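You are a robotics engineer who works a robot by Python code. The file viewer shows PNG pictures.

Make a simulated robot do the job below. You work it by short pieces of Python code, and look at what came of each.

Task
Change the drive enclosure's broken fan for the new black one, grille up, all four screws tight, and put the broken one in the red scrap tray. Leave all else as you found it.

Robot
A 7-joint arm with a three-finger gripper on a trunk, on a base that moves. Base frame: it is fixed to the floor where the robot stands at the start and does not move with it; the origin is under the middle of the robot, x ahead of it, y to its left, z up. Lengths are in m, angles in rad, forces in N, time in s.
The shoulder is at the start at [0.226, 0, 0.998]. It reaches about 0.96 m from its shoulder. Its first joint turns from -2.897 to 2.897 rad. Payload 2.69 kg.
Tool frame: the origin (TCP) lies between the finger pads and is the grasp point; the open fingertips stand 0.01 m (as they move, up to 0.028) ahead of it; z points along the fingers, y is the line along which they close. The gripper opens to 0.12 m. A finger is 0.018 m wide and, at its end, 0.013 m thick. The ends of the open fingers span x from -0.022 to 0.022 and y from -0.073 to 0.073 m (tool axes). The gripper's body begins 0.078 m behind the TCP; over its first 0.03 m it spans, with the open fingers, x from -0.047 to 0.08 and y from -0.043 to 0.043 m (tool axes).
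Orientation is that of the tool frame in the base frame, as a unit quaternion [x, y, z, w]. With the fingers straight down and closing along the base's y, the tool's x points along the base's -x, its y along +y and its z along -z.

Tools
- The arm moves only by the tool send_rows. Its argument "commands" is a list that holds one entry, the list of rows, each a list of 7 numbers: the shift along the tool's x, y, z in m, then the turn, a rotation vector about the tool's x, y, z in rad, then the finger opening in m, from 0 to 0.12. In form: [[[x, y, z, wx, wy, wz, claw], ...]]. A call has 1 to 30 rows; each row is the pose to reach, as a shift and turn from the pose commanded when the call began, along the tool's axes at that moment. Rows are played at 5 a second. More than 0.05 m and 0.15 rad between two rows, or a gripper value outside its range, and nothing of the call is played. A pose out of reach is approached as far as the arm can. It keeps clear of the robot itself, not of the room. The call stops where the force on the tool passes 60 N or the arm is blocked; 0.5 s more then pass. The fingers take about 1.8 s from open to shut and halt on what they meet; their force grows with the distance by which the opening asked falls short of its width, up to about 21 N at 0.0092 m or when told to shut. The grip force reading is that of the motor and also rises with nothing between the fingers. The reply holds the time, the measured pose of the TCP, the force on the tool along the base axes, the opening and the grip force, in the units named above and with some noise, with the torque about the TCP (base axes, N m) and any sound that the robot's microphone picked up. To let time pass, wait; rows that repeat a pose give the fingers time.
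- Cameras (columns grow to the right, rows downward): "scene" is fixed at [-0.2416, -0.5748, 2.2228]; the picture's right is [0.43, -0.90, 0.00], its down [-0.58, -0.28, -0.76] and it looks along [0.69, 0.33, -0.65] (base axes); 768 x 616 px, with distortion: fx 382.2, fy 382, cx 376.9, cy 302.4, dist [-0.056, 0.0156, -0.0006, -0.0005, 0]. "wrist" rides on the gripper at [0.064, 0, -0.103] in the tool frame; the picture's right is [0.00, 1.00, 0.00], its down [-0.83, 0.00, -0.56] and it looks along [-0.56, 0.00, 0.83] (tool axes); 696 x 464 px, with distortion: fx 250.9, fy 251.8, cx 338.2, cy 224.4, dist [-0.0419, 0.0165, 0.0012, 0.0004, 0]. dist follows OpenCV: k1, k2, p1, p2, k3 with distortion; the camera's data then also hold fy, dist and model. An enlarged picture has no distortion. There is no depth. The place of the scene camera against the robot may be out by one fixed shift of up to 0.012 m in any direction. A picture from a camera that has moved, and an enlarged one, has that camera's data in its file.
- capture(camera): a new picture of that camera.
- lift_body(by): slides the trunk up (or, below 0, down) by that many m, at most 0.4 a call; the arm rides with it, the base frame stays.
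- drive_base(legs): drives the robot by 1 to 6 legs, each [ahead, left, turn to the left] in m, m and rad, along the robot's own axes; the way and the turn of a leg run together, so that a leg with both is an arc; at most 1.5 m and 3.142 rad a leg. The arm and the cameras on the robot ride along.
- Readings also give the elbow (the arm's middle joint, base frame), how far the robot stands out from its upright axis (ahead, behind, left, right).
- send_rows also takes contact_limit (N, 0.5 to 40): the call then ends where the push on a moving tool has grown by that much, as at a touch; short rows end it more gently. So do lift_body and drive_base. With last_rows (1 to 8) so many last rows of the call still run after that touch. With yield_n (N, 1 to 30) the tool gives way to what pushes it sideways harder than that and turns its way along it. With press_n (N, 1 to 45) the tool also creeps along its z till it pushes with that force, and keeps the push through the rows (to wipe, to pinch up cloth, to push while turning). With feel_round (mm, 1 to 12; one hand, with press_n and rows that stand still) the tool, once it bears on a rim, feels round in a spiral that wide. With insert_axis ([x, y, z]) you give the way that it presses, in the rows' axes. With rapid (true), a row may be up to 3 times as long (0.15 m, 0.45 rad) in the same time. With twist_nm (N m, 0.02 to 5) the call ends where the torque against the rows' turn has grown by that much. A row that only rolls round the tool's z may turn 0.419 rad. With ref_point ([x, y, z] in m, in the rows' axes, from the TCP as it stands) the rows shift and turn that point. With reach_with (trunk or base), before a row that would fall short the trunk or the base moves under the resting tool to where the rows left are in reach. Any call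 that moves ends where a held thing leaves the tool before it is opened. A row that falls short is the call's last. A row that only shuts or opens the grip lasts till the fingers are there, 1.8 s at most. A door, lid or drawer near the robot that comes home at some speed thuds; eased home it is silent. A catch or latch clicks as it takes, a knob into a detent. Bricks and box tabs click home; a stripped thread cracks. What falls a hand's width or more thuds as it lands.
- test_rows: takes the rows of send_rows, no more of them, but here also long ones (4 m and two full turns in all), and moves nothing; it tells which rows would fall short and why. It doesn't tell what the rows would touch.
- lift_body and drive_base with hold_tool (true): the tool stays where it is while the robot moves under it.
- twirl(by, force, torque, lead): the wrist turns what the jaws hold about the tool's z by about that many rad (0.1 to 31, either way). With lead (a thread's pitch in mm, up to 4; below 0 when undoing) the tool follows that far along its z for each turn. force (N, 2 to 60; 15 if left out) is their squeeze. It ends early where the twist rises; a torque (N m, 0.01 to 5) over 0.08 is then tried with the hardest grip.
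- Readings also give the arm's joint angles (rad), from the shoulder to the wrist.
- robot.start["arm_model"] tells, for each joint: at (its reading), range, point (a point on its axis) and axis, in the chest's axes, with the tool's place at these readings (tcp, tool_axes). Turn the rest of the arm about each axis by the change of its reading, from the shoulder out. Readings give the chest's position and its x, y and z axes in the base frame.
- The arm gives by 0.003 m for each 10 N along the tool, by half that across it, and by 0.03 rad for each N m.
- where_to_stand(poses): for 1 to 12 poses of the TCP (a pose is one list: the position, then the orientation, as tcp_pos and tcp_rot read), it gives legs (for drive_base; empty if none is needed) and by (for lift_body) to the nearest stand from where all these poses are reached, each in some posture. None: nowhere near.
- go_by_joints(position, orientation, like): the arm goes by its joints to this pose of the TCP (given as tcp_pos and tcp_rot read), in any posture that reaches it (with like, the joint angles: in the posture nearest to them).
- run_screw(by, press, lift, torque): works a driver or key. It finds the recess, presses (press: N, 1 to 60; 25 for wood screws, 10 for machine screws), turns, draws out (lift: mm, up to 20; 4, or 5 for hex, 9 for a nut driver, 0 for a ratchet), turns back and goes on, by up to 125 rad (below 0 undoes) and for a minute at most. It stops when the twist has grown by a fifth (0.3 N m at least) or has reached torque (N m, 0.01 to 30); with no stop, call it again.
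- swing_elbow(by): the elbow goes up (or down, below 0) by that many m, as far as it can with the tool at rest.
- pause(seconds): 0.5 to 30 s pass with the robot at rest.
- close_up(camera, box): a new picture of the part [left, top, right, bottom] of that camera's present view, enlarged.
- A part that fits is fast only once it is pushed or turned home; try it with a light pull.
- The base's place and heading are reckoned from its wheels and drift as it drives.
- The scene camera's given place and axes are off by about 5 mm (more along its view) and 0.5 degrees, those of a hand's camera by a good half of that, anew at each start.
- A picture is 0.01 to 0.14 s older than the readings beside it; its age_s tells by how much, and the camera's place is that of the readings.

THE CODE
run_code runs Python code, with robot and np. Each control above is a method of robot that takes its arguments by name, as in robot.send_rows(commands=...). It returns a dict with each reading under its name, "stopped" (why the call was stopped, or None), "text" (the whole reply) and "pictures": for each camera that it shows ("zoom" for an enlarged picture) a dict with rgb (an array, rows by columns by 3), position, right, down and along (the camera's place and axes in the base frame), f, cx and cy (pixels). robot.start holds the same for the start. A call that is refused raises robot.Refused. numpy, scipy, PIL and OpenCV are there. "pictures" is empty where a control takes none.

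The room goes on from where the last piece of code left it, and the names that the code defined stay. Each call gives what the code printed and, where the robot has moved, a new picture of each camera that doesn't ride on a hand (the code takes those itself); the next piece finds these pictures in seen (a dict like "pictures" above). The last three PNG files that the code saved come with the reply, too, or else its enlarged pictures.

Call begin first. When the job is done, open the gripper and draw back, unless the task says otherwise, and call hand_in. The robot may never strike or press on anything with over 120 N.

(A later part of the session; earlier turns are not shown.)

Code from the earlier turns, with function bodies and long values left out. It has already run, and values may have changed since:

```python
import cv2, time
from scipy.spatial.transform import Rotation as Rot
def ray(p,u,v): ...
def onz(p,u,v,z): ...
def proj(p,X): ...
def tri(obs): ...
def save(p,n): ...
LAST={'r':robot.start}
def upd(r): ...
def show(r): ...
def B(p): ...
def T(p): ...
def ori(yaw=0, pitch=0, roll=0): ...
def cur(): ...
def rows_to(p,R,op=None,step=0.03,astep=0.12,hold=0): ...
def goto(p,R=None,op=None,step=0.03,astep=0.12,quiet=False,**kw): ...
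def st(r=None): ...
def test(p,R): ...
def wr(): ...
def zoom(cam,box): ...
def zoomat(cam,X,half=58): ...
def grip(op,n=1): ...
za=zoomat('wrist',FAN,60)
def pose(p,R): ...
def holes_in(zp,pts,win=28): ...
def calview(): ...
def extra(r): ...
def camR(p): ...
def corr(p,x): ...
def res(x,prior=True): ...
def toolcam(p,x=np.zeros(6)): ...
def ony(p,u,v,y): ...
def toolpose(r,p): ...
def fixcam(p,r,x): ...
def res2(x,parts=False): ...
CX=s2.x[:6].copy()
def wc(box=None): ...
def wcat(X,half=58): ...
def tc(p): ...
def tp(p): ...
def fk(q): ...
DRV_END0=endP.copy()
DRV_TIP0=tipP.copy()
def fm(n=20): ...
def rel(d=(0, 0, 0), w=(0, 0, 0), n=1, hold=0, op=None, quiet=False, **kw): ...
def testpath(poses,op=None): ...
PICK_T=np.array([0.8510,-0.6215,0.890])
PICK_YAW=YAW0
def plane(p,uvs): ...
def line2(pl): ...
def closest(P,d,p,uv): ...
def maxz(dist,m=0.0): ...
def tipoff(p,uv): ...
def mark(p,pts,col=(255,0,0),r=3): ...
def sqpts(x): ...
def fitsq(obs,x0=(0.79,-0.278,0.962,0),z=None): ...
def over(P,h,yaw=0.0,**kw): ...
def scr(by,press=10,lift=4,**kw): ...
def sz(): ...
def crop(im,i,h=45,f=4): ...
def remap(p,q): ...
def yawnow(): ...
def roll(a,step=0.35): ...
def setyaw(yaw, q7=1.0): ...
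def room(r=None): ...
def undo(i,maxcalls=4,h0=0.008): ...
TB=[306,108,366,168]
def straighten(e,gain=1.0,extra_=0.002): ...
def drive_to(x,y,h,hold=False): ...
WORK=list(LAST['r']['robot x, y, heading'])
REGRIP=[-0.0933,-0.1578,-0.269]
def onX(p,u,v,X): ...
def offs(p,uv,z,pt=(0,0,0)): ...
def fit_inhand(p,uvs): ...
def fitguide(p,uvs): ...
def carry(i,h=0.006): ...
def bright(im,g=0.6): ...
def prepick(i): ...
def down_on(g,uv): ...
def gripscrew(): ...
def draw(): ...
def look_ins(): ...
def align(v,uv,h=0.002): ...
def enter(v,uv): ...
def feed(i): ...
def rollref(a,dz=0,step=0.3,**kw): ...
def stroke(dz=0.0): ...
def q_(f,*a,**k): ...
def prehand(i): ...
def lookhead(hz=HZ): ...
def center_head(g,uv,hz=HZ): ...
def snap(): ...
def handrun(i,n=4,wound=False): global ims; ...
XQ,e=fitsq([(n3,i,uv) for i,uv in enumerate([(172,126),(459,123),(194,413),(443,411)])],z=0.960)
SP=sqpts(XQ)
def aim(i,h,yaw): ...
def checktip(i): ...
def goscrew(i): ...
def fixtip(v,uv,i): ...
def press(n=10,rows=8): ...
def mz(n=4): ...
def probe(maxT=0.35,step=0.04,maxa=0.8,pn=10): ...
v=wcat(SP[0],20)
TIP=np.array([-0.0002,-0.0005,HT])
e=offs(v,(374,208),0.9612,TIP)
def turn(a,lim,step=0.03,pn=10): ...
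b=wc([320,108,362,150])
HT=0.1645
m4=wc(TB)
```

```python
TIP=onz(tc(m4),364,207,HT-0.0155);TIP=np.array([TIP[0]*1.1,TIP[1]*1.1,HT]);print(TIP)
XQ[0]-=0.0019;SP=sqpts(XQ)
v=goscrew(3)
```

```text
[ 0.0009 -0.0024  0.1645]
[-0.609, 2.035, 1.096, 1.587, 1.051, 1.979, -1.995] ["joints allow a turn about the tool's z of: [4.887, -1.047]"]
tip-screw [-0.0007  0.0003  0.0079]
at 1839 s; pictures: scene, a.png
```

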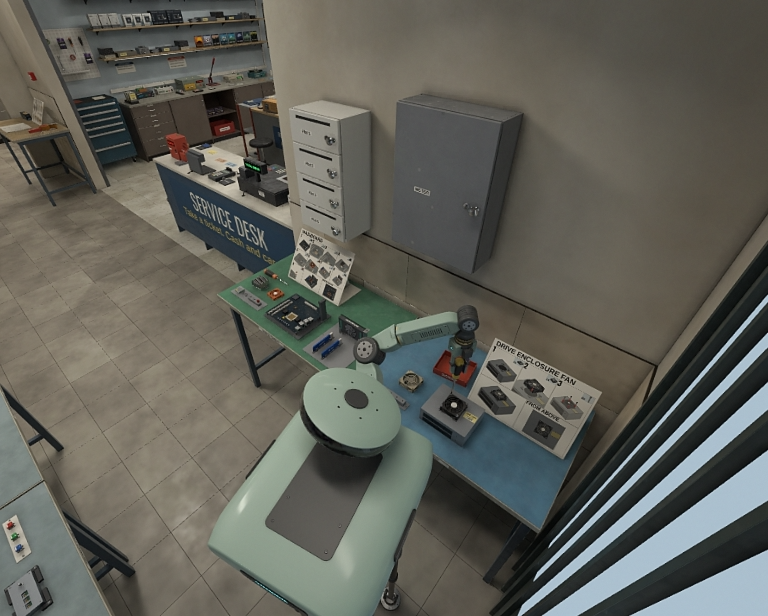

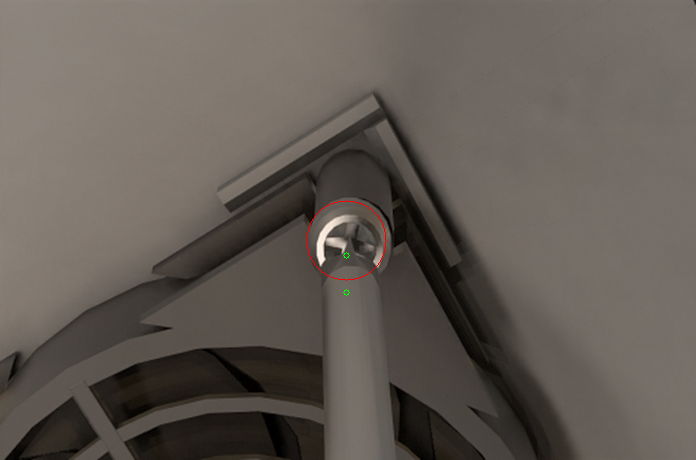

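```python
def state():
    m4=wc(TB);save(np.hstack([bright(mark(tc(m4),[TIP,TIP-[0,0,0.0155]]),0.8)[:,200:560],wc([270,80,410,290])['rgb'][:,180:520]]),'b.png');print('yaw',yawnow(),LAST['r']['joint angles']);return m4
r=scr(15)
v=checktip(3);m4=state()
```

```text
t 1896.1 T [ 0.825  -0.2456  1.1281] z [-0.005   0.0038 -1.    ] y [-0.7966  0.6045  0.0063] F [ 0.2 -0.7  0. ] M [ 0.05 -0.03  0.01] op 0.0311 g 20.7 stop the twist has grown
   >> turned: 7.732
   >> stopped: the twist has grown
   dt 57.5
tip-screw [-0.     -0.0018  0.004 ]
yaw 0.921621300739073 [-0.585, 1.988, 1.065, 1.597, 1.087, 2.025, 1.237]
at 1896 s; pictures: scene, a.png, b.png
```

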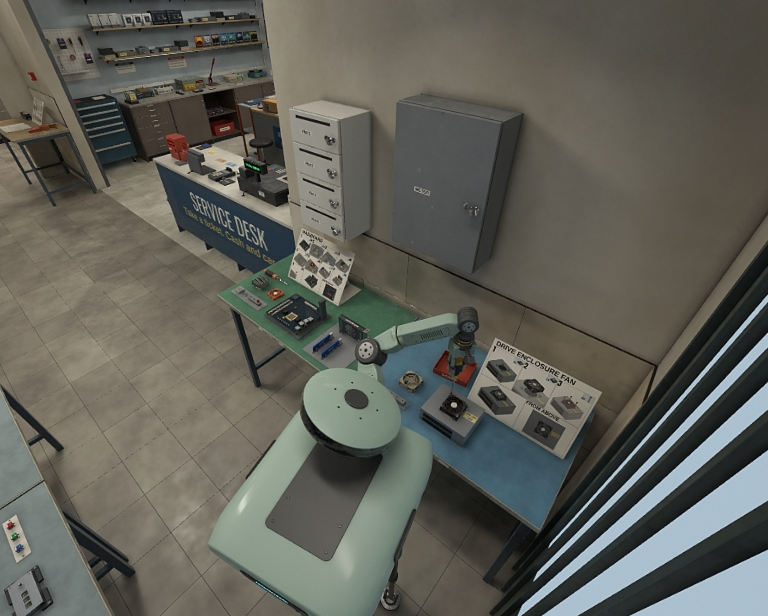

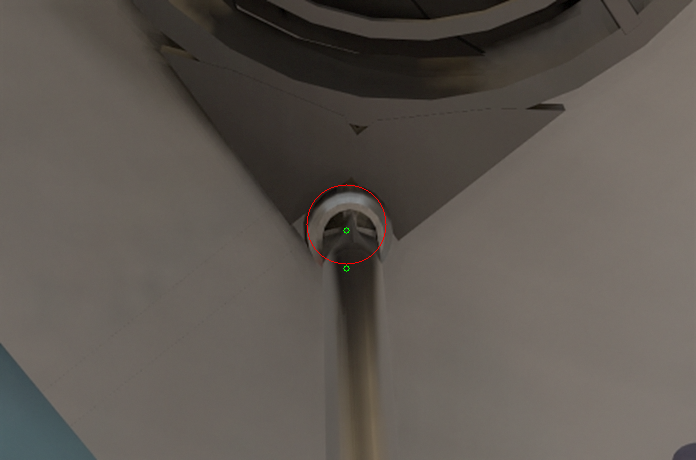

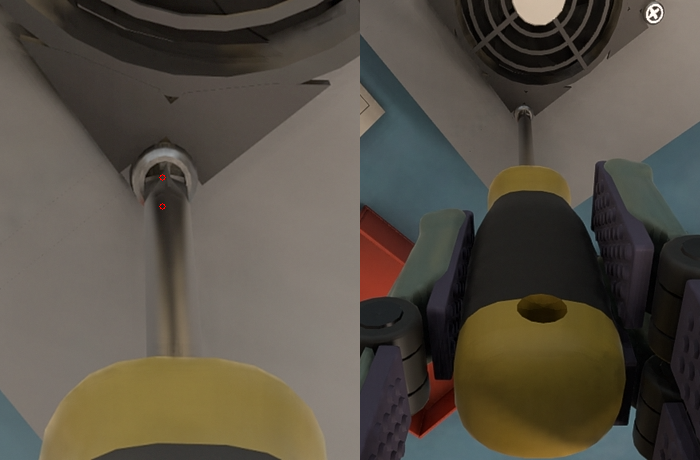

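```python
def turn(a,lim,step=0.03,pn=10):
    n=int(np.ceil(abs(a)/step));y0=yawnow();m0=LAST['r']['moment'][2]
    r=upd(robot.send_rows(commands=[[[0,0,0,0,0,float(a*i/n),0.0] for i in range(1,n+1)]],press_n=pn,twist_nm=lim,ref_point=[float(x) for x in TIP]));extra(r)
    ms=[r['moment'][2]]+[upd(robot.pause(seconds=0.5))['moment'][2] for i in range(2)]
    print('turned',round((y0-yawnow()+np.pi)%(2*np.pi)-np.pi,3),'M0',m0,'Mz',ms,'z',r['tcp_pos'][2],'Fz',r['force'][2],'op',r['opening'],r['stopped']);return r
TIP=np.array([0.0009,-0.0018,HT])
r=press(10,8)
a=wc([320,108,362,150])
r=turn(0.6,0.33)
b=wc([320,108,362,150]);save(bright(np.hstack([a['rgb'][:,200:520],b['rgb'][:,200:520]])),'a.png');m4=state()
```

```text
t 1897.9 T [ 0.825  -0.2457  1.128 ] z [-0.0056  0.0083 -0.9999] y [-0.7966  0.6045  0.0095] F [-0.7  0.6  8.9] M [0.07 0.07 0.  ] op 0.0311 g 20.5 stop None
   >> mean force: [-0.01, 0.33, 8.42]
   >> stopped in row 11: the torque grew by the amount asked; the commanded pose is now the measured one
turned 0.255 M0 0.0 Mz [0.03, 0.03, 0.03] z 1.128 Fz 0.5 op 0.0311 stopped in row 11: the torque grew by the amount asked; the commanded pose is now the measured one
yaw 0.6667117972896406 [-0.583, 1.981, 1.058, 1.6, 1.094, 2.03, 1.491]
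at 1902 s; pictures: scene, a.png, b.png
```

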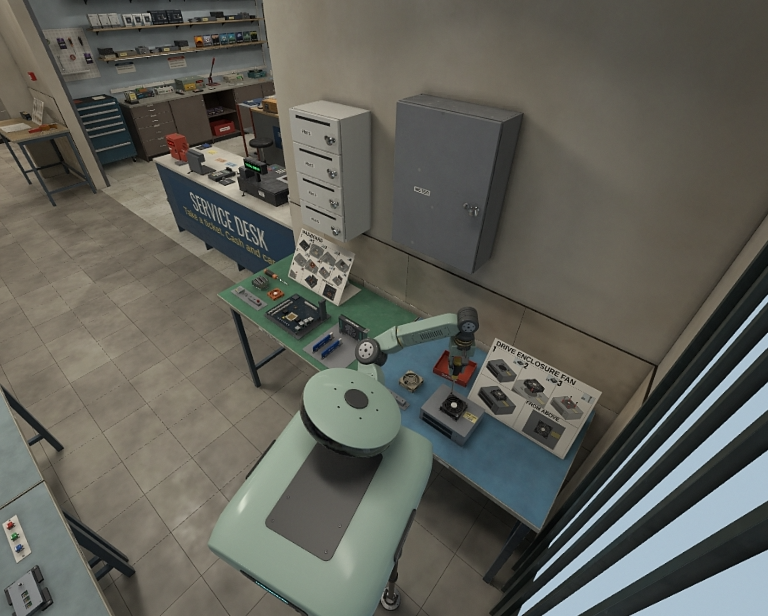

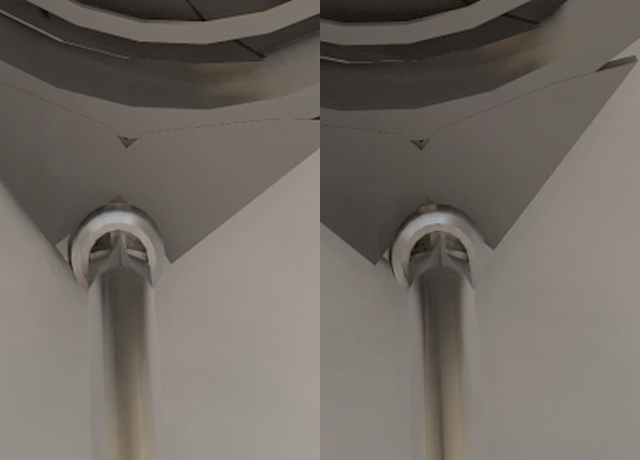

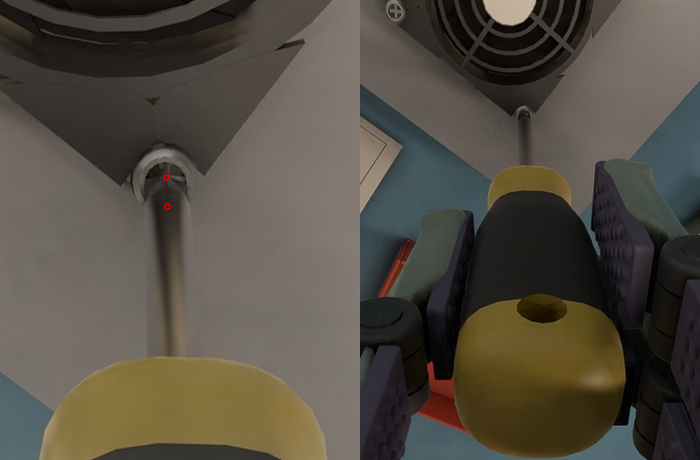

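```python
r=press(10,8)
r=turn(0.5,0.36)
b=wc([320,108,362,150]);save(bright(b['rgb'][:,200:520]),'a.png');m4=state()
```

```text
t 1904.0 T [ 0.8228 -0.2452  1.1296] z [-0.0009  0.0063 -1.    ] y [-0.6184  0.7858  0.0055] F [1.  0.4 8.8] M [ 0.05 -0.02  0.01] op 0.0311 g 20.5 stop None
   >> mean force: [0.35, 0.19, 8.26]
   >> stopped in row 14: the torque grew by the amount asked; the commanded pose is now the measured one
turned 0.337 M0 0.01 Mz [0.03, 0.01, 0.0] z 1.1281 Fz -0.2 op 0.0311 stopped in row 14: the torque grew by the amount asked; the commanded pose is now the measured one
yaw 0.32998237857338064 [-0.579, 1.986, 1.063, 1.597, 1.094, 2.03, 1.829]
at 1909 s; pictures: scene, a.png, b.png
```

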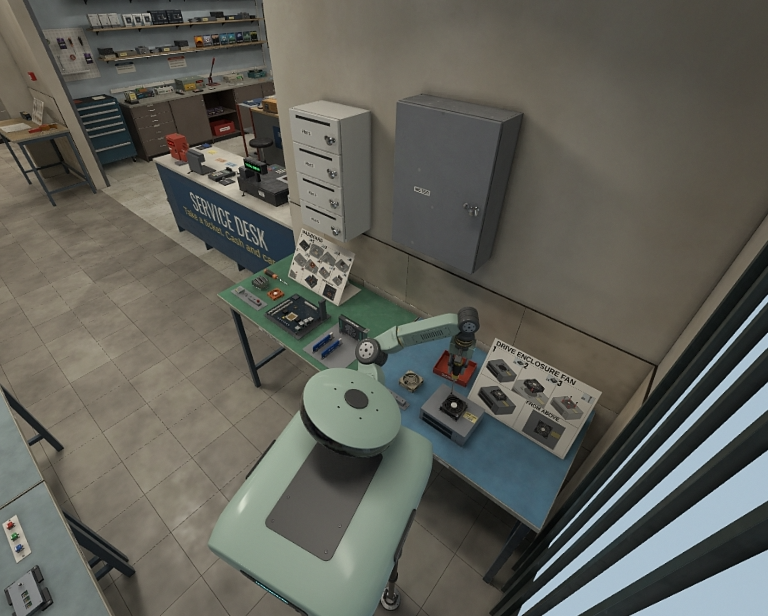

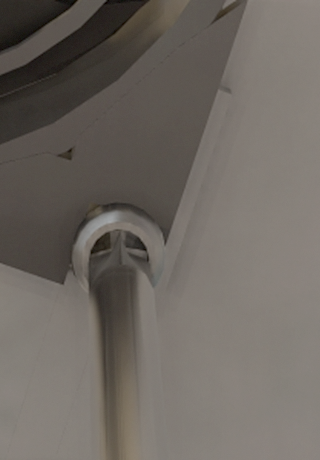

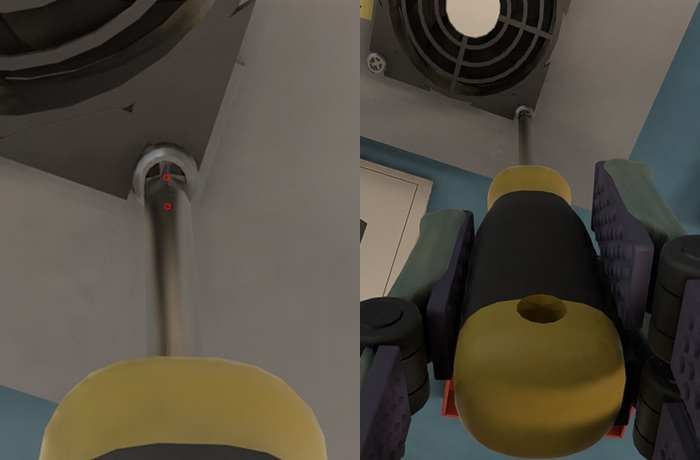

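```python
r=rel((0,0,0.012),n=4,quiet=True)
v=goscrew(1)
```

```text
[-0.778, 2.082, 0.998, 1.805, 0.897, 1.918, -2.089] ["joints allow a turn about the tool's z of: [5.061, -0.873]"]
tip-screw [-0.0001 -0.0008  0.0096]
at 1916 s; pictures: scene, a.png
```

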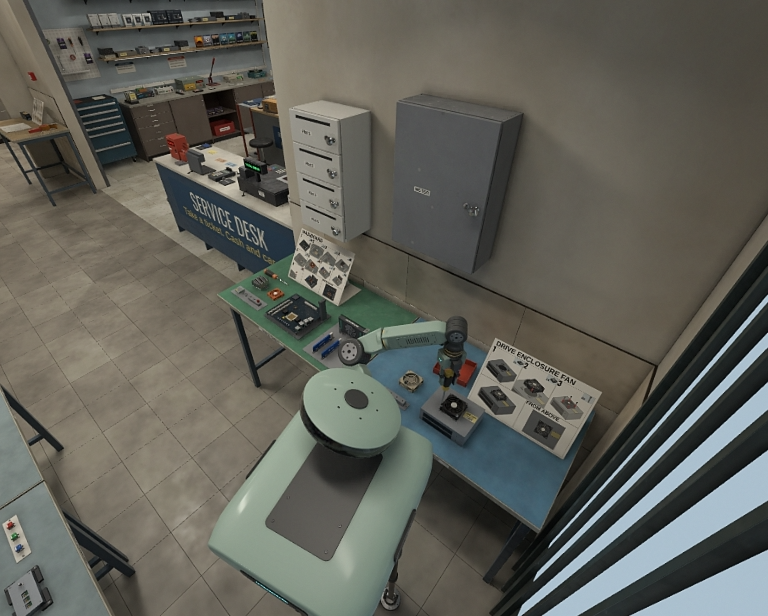

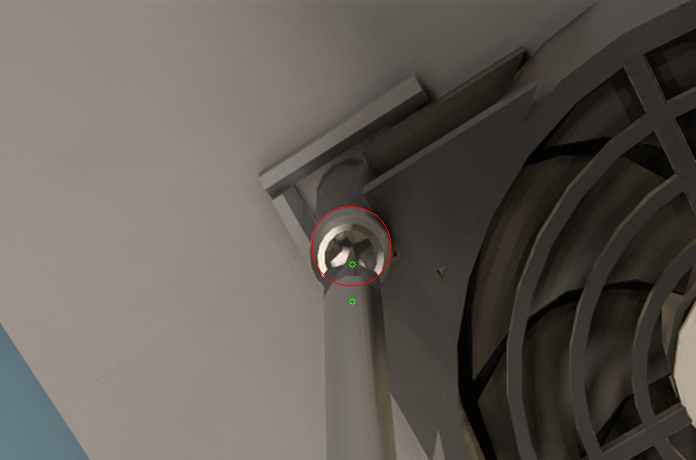

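```python
v=fixtip(v,(351,254),1)
r=scr(15)
v=checktip(1);m4=state()
```

```text
off [-0.0005 -0.0007 -0.0081]
tip-screw [ 0.0017 -0.0008  0.0099]
t 1963.2 T [ 0.7529 -0.2453  1.1279] z [ 0.0022 -0.018  -0.9998] y [-0.247  -0.9689  0.0169] F [-0.5  0.5  0.7] M [0.01 0.01 0.01] op 0.0311 g 21.0 stop the twist has grown
   >> turned: 9.268
   >> stopped: the twist has grown
   dt 46.1
tip-screw [ 0.0007 -0.0008  0.0036]
yaw 2.8919388278041693 [-0.705, 1.953, 0.925, 1.826, 0.969, 2.016, -0.892]
at 1963 s; pictures: scene, a.png, b.png
```

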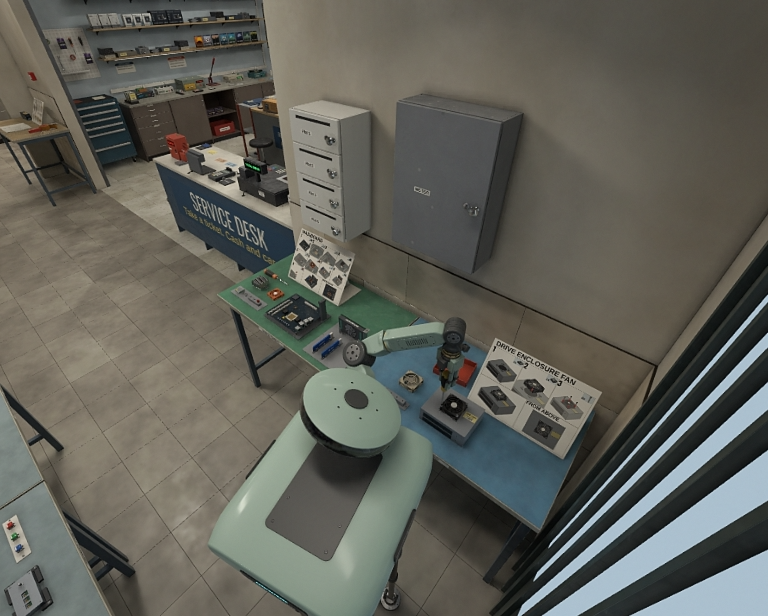

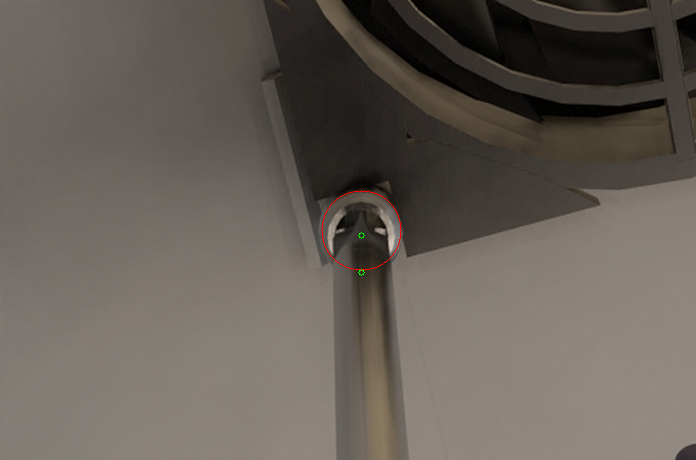

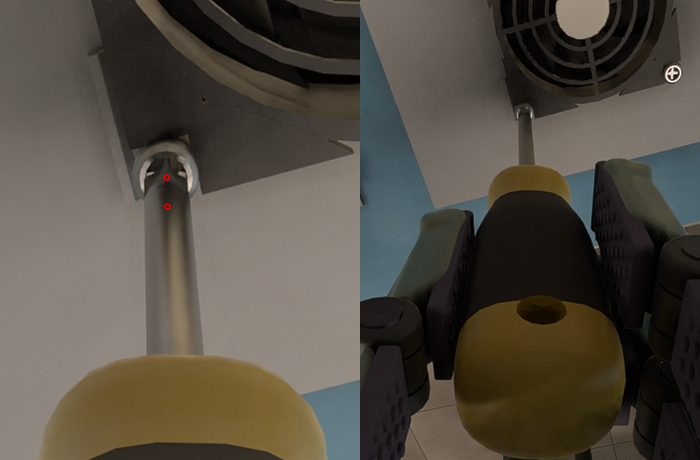

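```python
r=press(10,8)
r=turn(0.85,0.36)
b=wc([320,108,362,150]);save(bright(b['rgb'][:,200:520]),'a.png');m4=state()
```

```text
t 1965.0 T [ 0.752  -0.2452  1.1273] z [ 0.0041 -0.016  -0.9999] y [-0.247  -0.9689  0.0144] F [-0.5  0.1 10.1] M [ 0.04 -0.03  0.01] op 0.0311 g 20.7 stop None
   >> mean force: [0.28, 0.39, 8.72]
   >> stopped in row 15: the torque grew by the amount asked; the commanded pose is now the measured one
turned 0.389 M0 0.01 Mz [0.02, 0.01, -0.01] z 1.1273 Fz -0.8 op 0.0311 stopped in row 15: the torque grew by the amount asked; the commanded pose is now the measured one
yaw 2.502809688942078 [-0.698, 1.944, 0.92, 1.827, 0.974, 2.026, -0.511]
at 1971 s; pictures: scene, a.png, b.png
```

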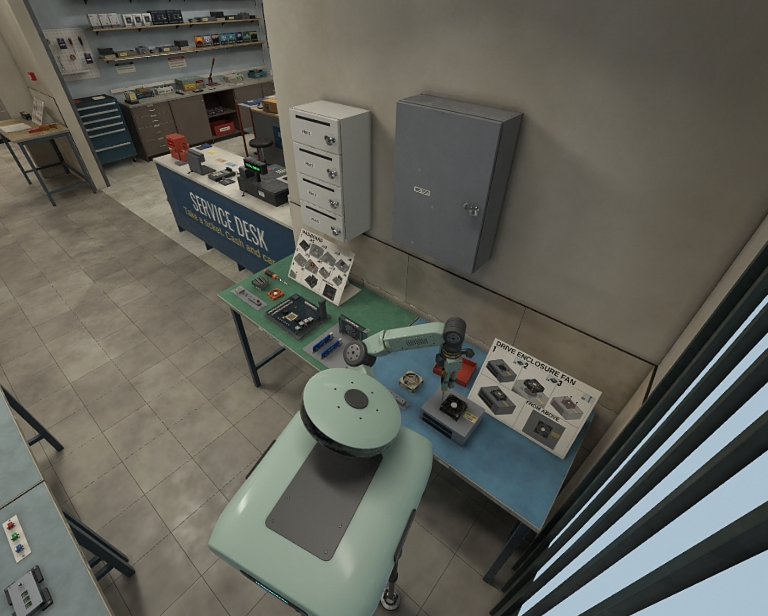

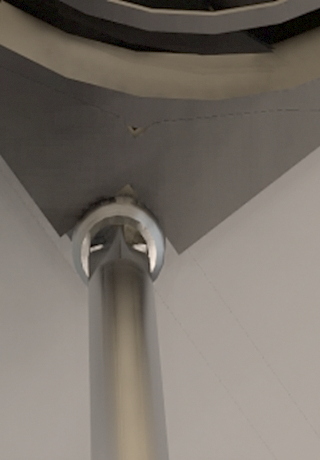

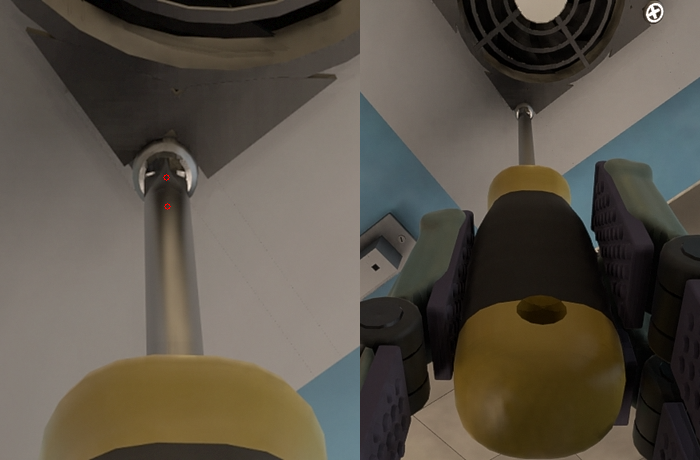

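```python
r=rel((0,0,0.012),n=4,quiet=True)
v=goscrew(2)
```

```text
[-0.457, 2.119, 1.192, 1.536, 0.995, 1.916, -2.077] ["joints allow a turn about the tool's z of: [5.061, -0.873]"]
tip-screw [-0.0005  0.0006  0.008 ]
at 1977 s; pictures: scene, a.png
```

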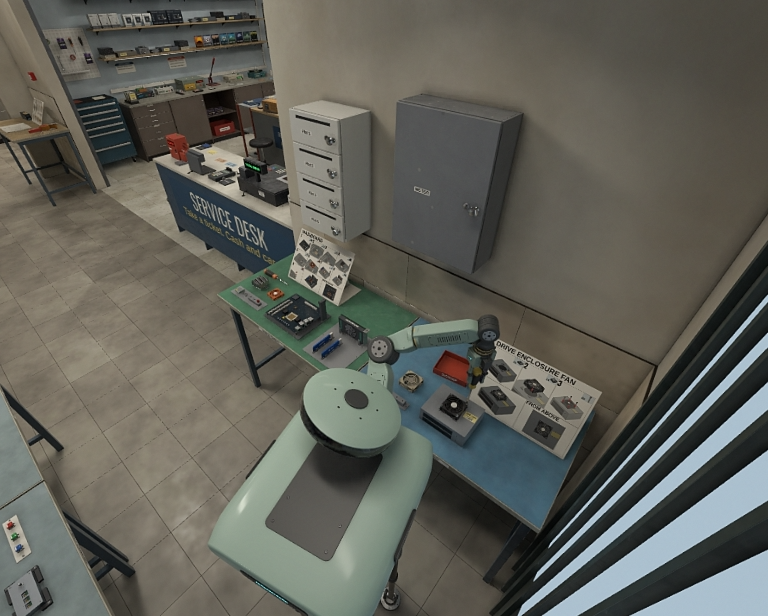

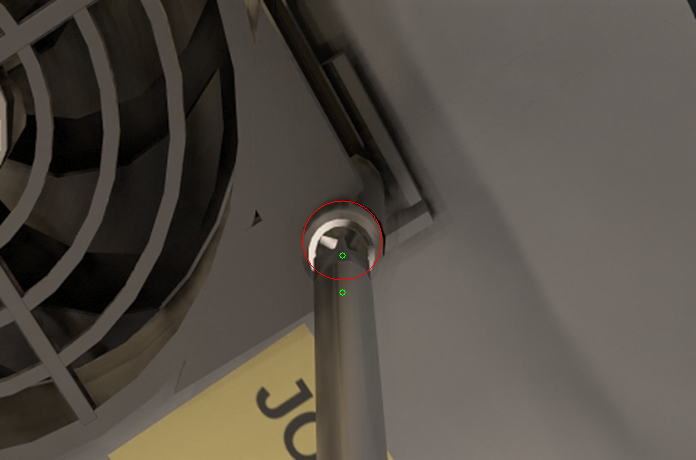

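```python
v=fixtip(v,(342,247),2)
r=scr(15)
v=checktip(2);m4=state()
```

```text
off [-0.0004 -0.0006 -0.0065]
tip-screw [-0.0002  0.0001  0.008 ]
t 2029.5 T [ 0.8234 -0.3184  1.1273] z [-0.0117  0.0077 -0.9999] y [-0.9903 -0.1388  0.0105] F [ 0.1 -0.6  0.1] M [ 0.02 -0.01  0.  ] op 0.0311 g 20.6 stop the twist has grown
   >> turned: 12.898
   >> stopped: the twist has grown
   dt 51.9
tip-screw [-0.001   0.0005  0.0035]
yaw 1.7100367959460123 [-0.405, 1.997, 1.091, 1.559, 1.096, 2.023, 0.316]
at 2030 s; pictures: scene, a.png, b.png
```

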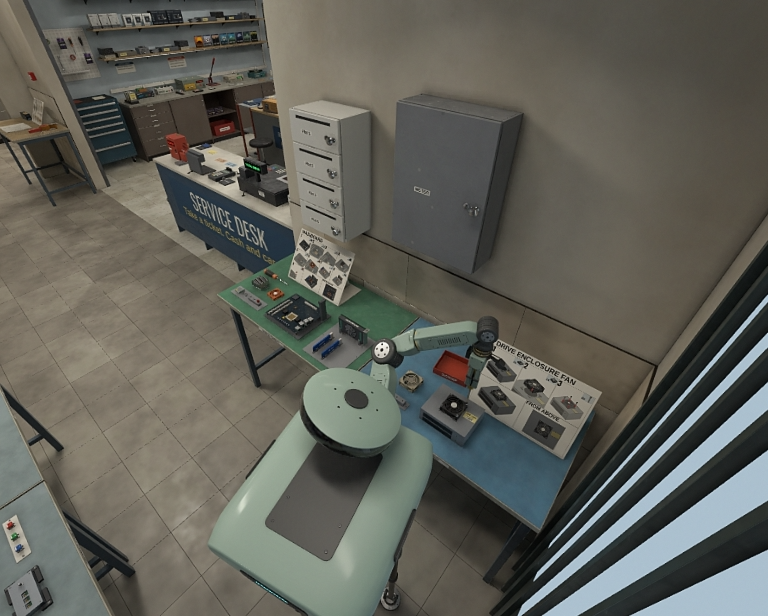

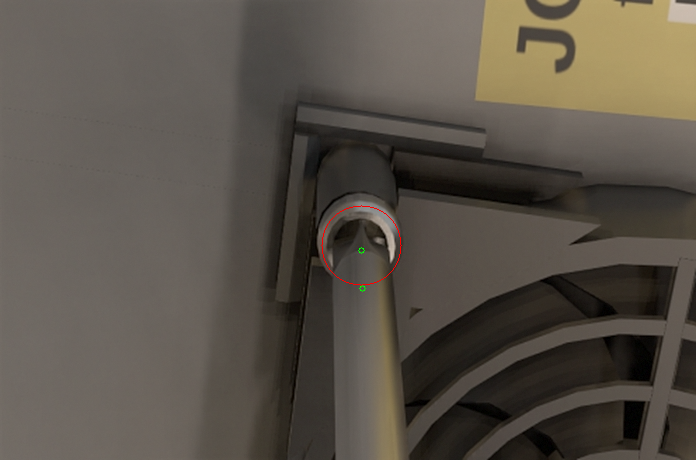

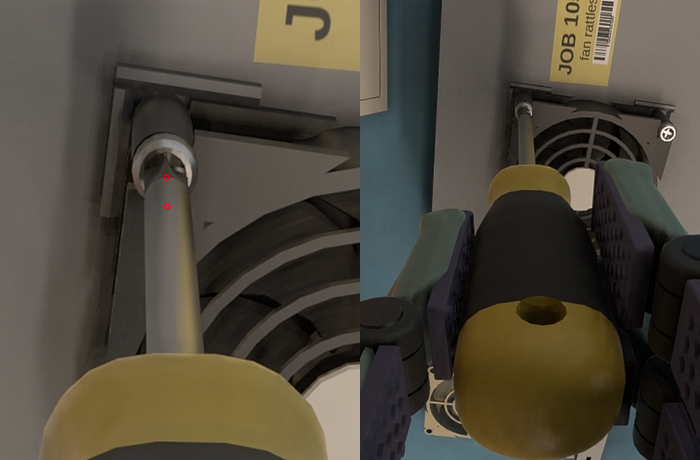

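```python
r=press(10,8)
r=turn(0.85,0.36)
m4=state()
r=rel((0,0,0.018),n=4,quiet=True)
setyaw(0,2.0)
r=goto(B([0.80,-0.28,1.148]),ori(0,0),step=0.02,quiet=True)
n3=wc([280,50,410,160]);save(bright(n3['rgb'],0.8),'a.png')
testpath([(B([0.72,-0.28,1.14]),ori(0,0.5)),(B([0.68,-0.28,1.08]),ori(0,1.0))])
```

```text
t 2031.5 T [ 0.8234 -0.3186  1.1273] z [-0.0106  0.0094 -0.9999] y [-0.9903 -0.1388  0.0092] F [-0.1  0.2  9.1] M [ 0.07 -0.04  0.02] op 0.0311 g 20.7 stop None
   >> mean force: [0.1, 0.2, 8.4]
   >> stopped in row 18: the torque grew by the amount asked; the commanded pose is now the measured one
turned 0.44 M0 0.02 Mz [0.0, 0.01, 0.01] z 1.1282 Fz -0.3 op 0.0311 stopped in row 18: the torque grew by the amount asked; the commanded pose is now the measured one
yaw 1.2695676854584468 [-0.398, 1.995, 1.098, 1.539, 1.094, 2.032, 0.77]
[1, 2] would fall short: row 2 (row 2: joint 4 at its end (1 is at the shoulder); short by 0.027 m and 0.192 rad; the last pose is in reach with the trunk moved by -0.1 m; with reach_with the robot looks for a place from which the rows are in reach)
at 2041 s; pictures: scene, b.png, a.png
```

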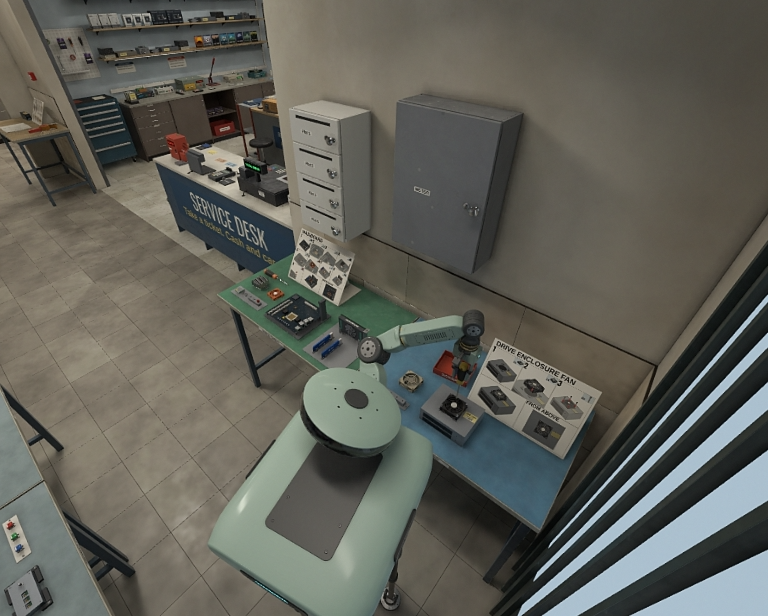

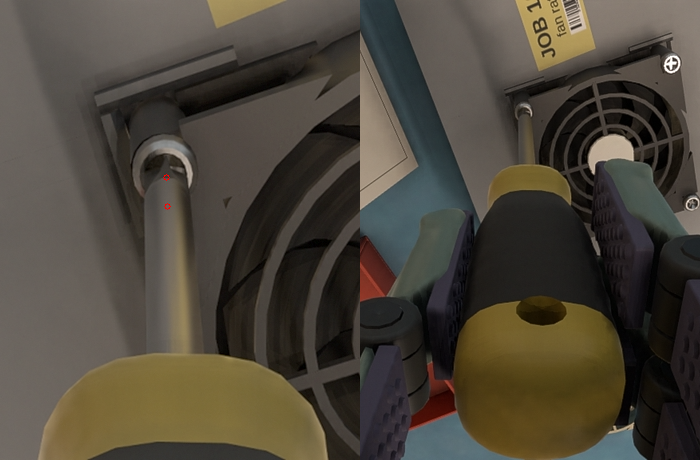

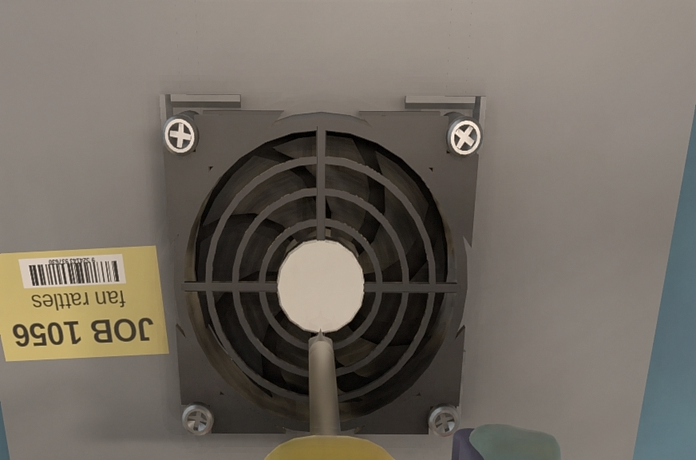

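```python
ZA=corr(za,CX)
xa,e=fitsq([(ZA,i,uv) for i,uv in enumerate([(166,137),(543,135),(234,386),(564,385)])]);print(xa,e)
xb,e=fitsq([(n3,i,uv) for i,uv in enumerate([(180,134),(464,137),(197,421),(444,422)])],z=xa[2]);print(xb,e)
camT=T(ZA['position'])-np.r_[xa[:2],0];camT=Rot.from_euler('z',xb[3]-xa[3]).apply(camT)+np.r_[xb[:2],0];print(camT)
R=ori(0,0.62);tgt=B(camT)-R@tc(n3)['position'];print(T(tgt),T(tgt+R@TIP))
testpath([(B([0.74,-0.23,1.148]),ori(0,0.2)),(tgt,R)])
r=goto(B([0.74,-0.22,1.148]),ori(0,0.2),step=0.015,quiet=True)
r=goto(tgt,R,step=0.01,astep=0.06)
zn=wcat(B([xb[0]-0.01,xb[1],0.955]),62);print(T(zn['position']))
def warp(p,q):
    Kp=np.array([[p['f'],0,p['cx']],[0,p['f'],p['cy']],[0,0,1]]);Kq=np.array([[q['f'],0,q['cx']],[0,q['f'],q['cy']],[0,0,1]])
    Hm=Kq@camR(q).T@camR(p)@np.linalg.inv(Kp);return cv2.warpPerspective(p['rgb'],Hm,(696,460),flags=cv2.INTER_CUBIC)
wn=warp(zn,ZA);save(np.vstack([za['rgb'],bright(wn,0.8)]),'a.png')
```

```text
[ 0.7901 -0.2806  0.9589  0.0076] [-0.4  0.   0.4  0.2  0.3  0.1 -0.3 -0.4]
[ 0.7905 -0.2825  0.9589  0.0022] [-0.2  1.4  0.5  0.4 -0.  -1.5 -0.2 -0.8  0. ]
[ 0.5744 -0.2191  1.1632]
[ 0.6866 -0.2165  1.1158] [ 0.7814 -0.2183  0.9814]
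[1, 2] every row is in reach
t 2044.3 T [ 0.6856 -0.2141  1.1163] z [ 0.5803  0.0015 -0.8144] y [-0.0009  1.      0.0012] F [-0.2 -1.2 -0.7] M [-0.01  0.01 -0.03] op 0.0311 g 20.4 stop None
[ 0.574  -0.2165  1.1637]
at 2044 s; pictures: scene, a.png
```

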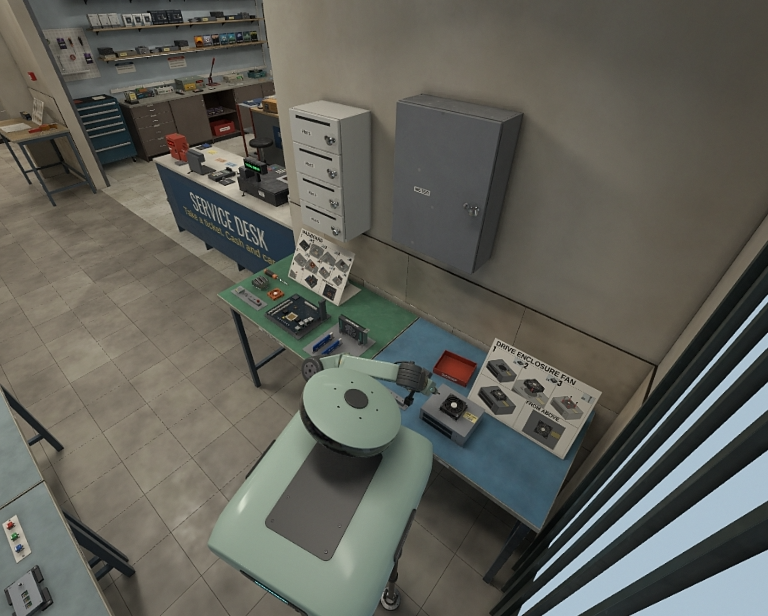

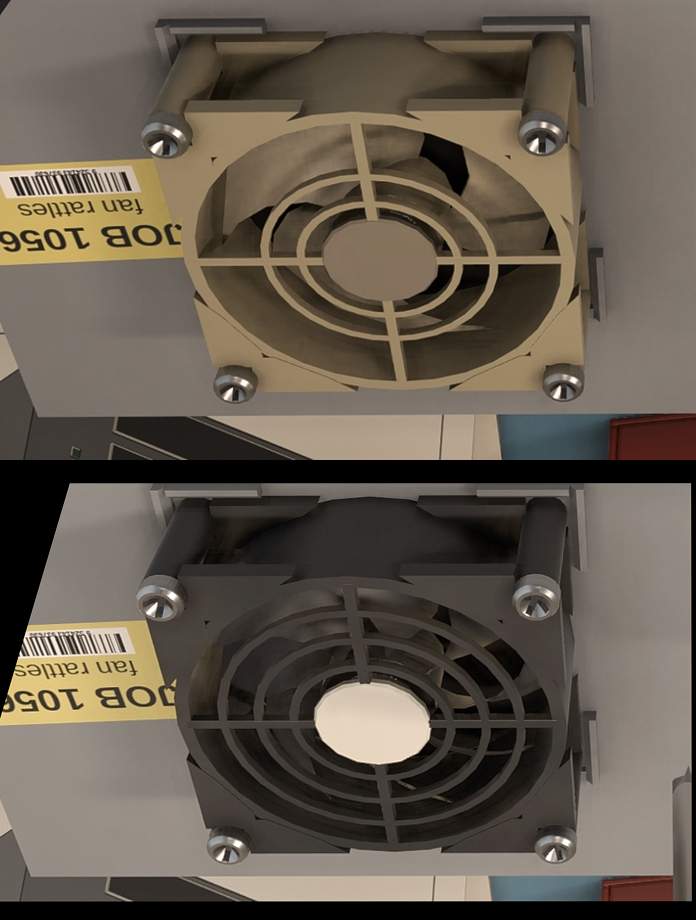

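```python
st()
import inspect
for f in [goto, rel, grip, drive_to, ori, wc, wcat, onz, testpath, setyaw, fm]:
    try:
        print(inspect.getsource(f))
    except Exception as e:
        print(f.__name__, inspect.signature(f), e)
print(WORK, REGRIP, PICK_T, PICK_YAW, DRV_END0, DRV_TIP0)
p=robot.capture(camera='scene')['pictures']['scene']
save(p,'scene_now')
```

```text
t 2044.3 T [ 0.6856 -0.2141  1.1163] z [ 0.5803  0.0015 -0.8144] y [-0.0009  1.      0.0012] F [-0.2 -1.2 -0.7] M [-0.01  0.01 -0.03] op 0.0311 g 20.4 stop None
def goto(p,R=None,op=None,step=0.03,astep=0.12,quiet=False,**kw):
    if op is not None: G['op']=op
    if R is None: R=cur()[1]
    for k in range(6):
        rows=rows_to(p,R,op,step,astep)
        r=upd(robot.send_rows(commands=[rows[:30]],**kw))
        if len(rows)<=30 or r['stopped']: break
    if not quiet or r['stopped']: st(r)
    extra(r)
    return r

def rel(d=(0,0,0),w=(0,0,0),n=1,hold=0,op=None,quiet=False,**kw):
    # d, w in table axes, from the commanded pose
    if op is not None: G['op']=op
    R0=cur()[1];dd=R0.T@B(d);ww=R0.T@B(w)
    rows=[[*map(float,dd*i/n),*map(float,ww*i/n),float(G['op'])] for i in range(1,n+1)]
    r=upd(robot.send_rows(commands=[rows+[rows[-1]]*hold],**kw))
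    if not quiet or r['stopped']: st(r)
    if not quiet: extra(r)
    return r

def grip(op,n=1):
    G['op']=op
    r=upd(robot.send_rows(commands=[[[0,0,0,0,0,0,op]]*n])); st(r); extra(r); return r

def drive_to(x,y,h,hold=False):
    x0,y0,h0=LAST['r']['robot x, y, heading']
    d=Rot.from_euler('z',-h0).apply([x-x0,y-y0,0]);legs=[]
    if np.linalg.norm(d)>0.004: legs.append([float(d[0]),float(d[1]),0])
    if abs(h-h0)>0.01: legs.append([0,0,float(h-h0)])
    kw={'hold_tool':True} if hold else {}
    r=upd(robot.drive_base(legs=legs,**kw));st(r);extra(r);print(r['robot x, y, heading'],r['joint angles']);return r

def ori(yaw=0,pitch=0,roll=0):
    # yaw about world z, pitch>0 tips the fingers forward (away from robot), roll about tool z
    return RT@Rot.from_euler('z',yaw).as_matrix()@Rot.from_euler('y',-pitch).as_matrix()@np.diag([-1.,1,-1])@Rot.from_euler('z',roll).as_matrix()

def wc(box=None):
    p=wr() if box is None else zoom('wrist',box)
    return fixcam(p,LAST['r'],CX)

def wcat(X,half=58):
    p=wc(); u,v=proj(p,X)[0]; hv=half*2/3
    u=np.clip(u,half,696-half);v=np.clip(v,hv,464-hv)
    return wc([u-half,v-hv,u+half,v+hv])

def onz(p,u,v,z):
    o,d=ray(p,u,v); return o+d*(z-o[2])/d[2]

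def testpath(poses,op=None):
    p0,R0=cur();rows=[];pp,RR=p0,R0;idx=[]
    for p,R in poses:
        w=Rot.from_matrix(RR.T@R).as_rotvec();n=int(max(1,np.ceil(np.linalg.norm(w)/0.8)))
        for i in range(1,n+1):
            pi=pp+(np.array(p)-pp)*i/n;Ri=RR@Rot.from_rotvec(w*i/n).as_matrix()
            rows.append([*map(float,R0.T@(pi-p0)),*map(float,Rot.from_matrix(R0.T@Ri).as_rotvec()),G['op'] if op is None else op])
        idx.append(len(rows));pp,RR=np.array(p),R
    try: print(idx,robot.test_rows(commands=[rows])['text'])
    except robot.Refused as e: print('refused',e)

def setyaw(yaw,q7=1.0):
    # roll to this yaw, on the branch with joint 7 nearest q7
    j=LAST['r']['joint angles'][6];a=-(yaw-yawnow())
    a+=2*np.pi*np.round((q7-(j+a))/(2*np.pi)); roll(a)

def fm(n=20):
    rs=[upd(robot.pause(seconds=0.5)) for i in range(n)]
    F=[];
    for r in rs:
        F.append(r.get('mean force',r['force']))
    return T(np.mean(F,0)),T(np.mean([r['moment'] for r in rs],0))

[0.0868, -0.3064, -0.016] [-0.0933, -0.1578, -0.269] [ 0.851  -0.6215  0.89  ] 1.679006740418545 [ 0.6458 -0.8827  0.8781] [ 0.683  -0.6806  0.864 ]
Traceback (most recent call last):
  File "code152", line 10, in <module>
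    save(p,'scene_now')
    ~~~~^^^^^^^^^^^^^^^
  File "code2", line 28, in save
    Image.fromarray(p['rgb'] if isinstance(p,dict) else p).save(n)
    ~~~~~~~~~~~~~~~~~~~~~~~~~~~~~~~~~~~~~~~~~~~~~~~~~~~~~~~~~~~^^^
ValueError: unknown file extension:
at 2044 s; pictures: none, as the robot has not moved
```

```python
save(p,'scene_now.png')
print(LAST['r']['joint angles'])
testpath([(B([0.72,-0.22,1.150]),ori(0,0.3)),(B([0.73,-0.22,1.152]),ori(0,0.1)),(B([0.73,-0.50,1.152]),ori(0,0)),(B([0.70,-0.52,1.10]),ori(0,0))])
```

```text
[-1.134, 1.871, 0.567, 2.417, 1.183, 1.714, 1.92]
[1, 2, 3, 4] every row is in reach
at 2044 s; pictures: scene, scene_now.png
```

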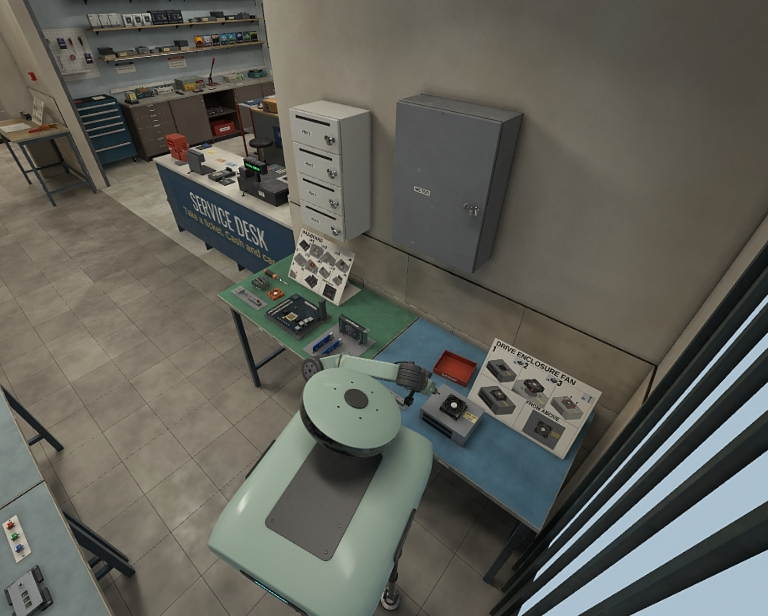

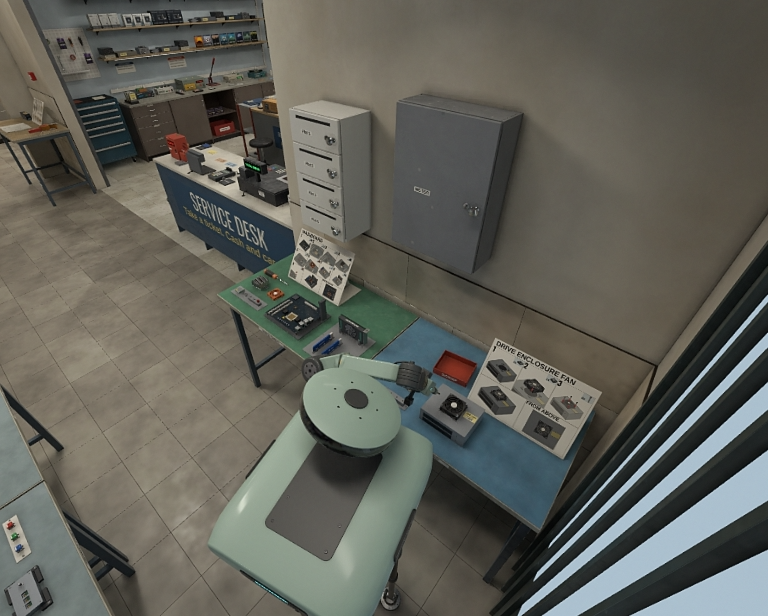

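```python
goto(B([0.69,-0.214,1.15]),ori(0,0.55),step=0.015,astep=0.06)
goto(B([0.72,-0.22,1.155]),ori(0,0.3),step=0.015,astep=0.06)
goto(B([0.72,-0.50,1.155]),ori(0,0.15),step=0.02,astep=0.06)
goto(B([0.70,-0.52,1.10]),ori(0,0),step=0.015,astep=0.06)
print(LAST['r']['joint angles'],LAST['r']['robot x, y, heading'])
save(wc(),'w.png')
```

```text
t 2045.4 T [ 0.6916 -0.2158  1.1507] z [ 0.5267 -0.005  -0.85  ] y [ 0.0023  1.     -0.0044] F [ 0.2 -0.  -2.1] M [ 0.01 -0.02  0.01] op 0.0311 g 20.5 stop None
t 2046.6 T [ 0.7204 -0.2208  1.1556] z [ 0.2961  0.0077 -0.9551] y [0.0005 1.     0.0083] F [ 0.7 -0.5 -1.4] M [-0.01  0.02  0.01] op 0.0311 g 20.9 stop None
t 2049.9 T [ 0.7206 -0.5001  1.1557] z [ 0.1494 -0.0037 -0.9888] y [-0.0043  1.     -0.0043] F [ 0.8  0.5 -0.2] M [0.02 0.01 0.01] op 0.0311 g 20.8 stop None
t 2051.2 T [ 0.7    -0.5198  1.1008] z [-0.0079 -0.001  -1.    ] y [ 0.0048  1.     -0.0011] F [ 0.   0.3 -1. ] M [ 0.03  0.04 -0.01] op 0.0311 g 21.3 stop None
[0.012, 2.079, 1.182, 1.682, 0.991, 1.848, 1.518] [0.0861, -0.3103, -0.012]
at 2051 s; pictures: scene, w.png
```

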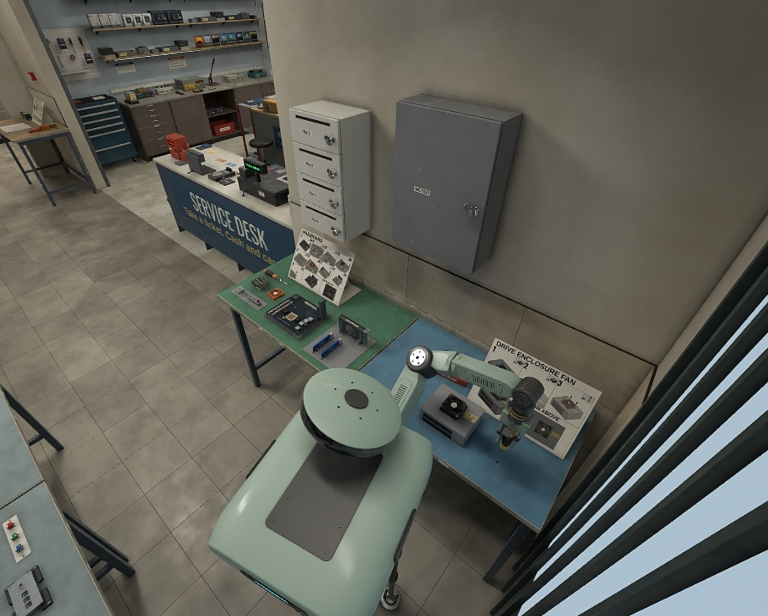

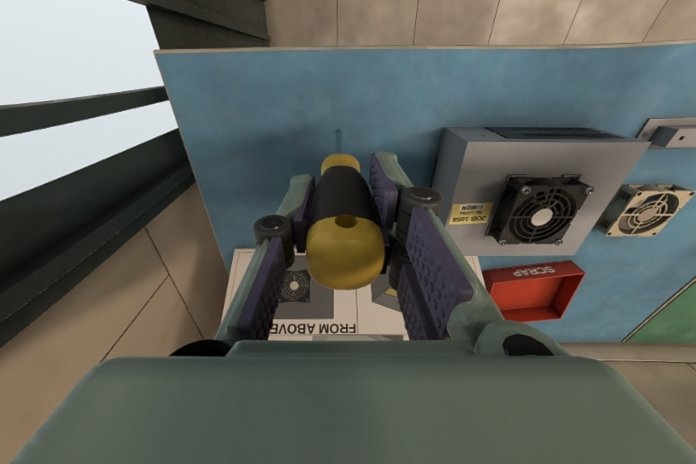

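```python
x,y,h=LAST['r']['robot x, y, heading']
drive_to(x,y,-0.269,hold=True)
drive_to(*REGRIP,hold=True)
r=upd(robot.lift_body(by=-0.03,hold_tool=True));st(r);extra(r)
print(r['joint angles'])
testpath([(B([0.68,-0.58,1.09]),ori(0,0)),(B([0.63,-0.60,1.0]),ori(0,1.4)),(B([0.63,-0.60,0.92]),ori(0,1.541)),(B([0.591,-0.60,0.915]),ori(0,1.541)),(B([0.595,-0.60,0.872]),ori(0,1.541)),(B([0.515,-0.60,0.875]),ori(0,1.541))])
```

```text
t 2054.0 T [ 0.7009 -0.5174  1.1009] z [-0.004  -0.0005 -1.    ] y [-0.0012  1.     -0.0005] F [ 0.2 -0.1 -0.9] M [-0.01 -0.04 -0.01] op 0.0311 g 21.1 stop None
[0.0878, -0.3083, -0.269] [-0.389, 2.0, 1.049, 1.822, 0.988, 1.913, 1.487]
t 2059.4 T [ 0.7039 -0.5219  1.1008] z [-0.0022  0.0017 -1.    ] y [0.0008 1.     0.0017] F [-0.5  0.3 -0.4] M [0.03 0.01 0.03] op 0.0311 g 21.0 stop None
[-0.0892, -0.1627, -0.271] [0.154, 1.997, 1.41, 0.759, 1.372, 1.986, 2.15]
t 2060.6 T [ 0.705  -0.5226  1.1003] z [-0.004  -0.0005 -1.    ] y [ 0.0008  1.     -0.0005] F [-0.2  0.6  0. ] M [ 0.01 -0.02 -0.02] op 0.0311 g 20.8 stop None
[0.232, 2.072, 1.517, 0.597, 1.311, 2.011, 2.239]
[1, 3, 4, 5, 6, 7] every row is in reach
at 2061 s; pictures: scene
```

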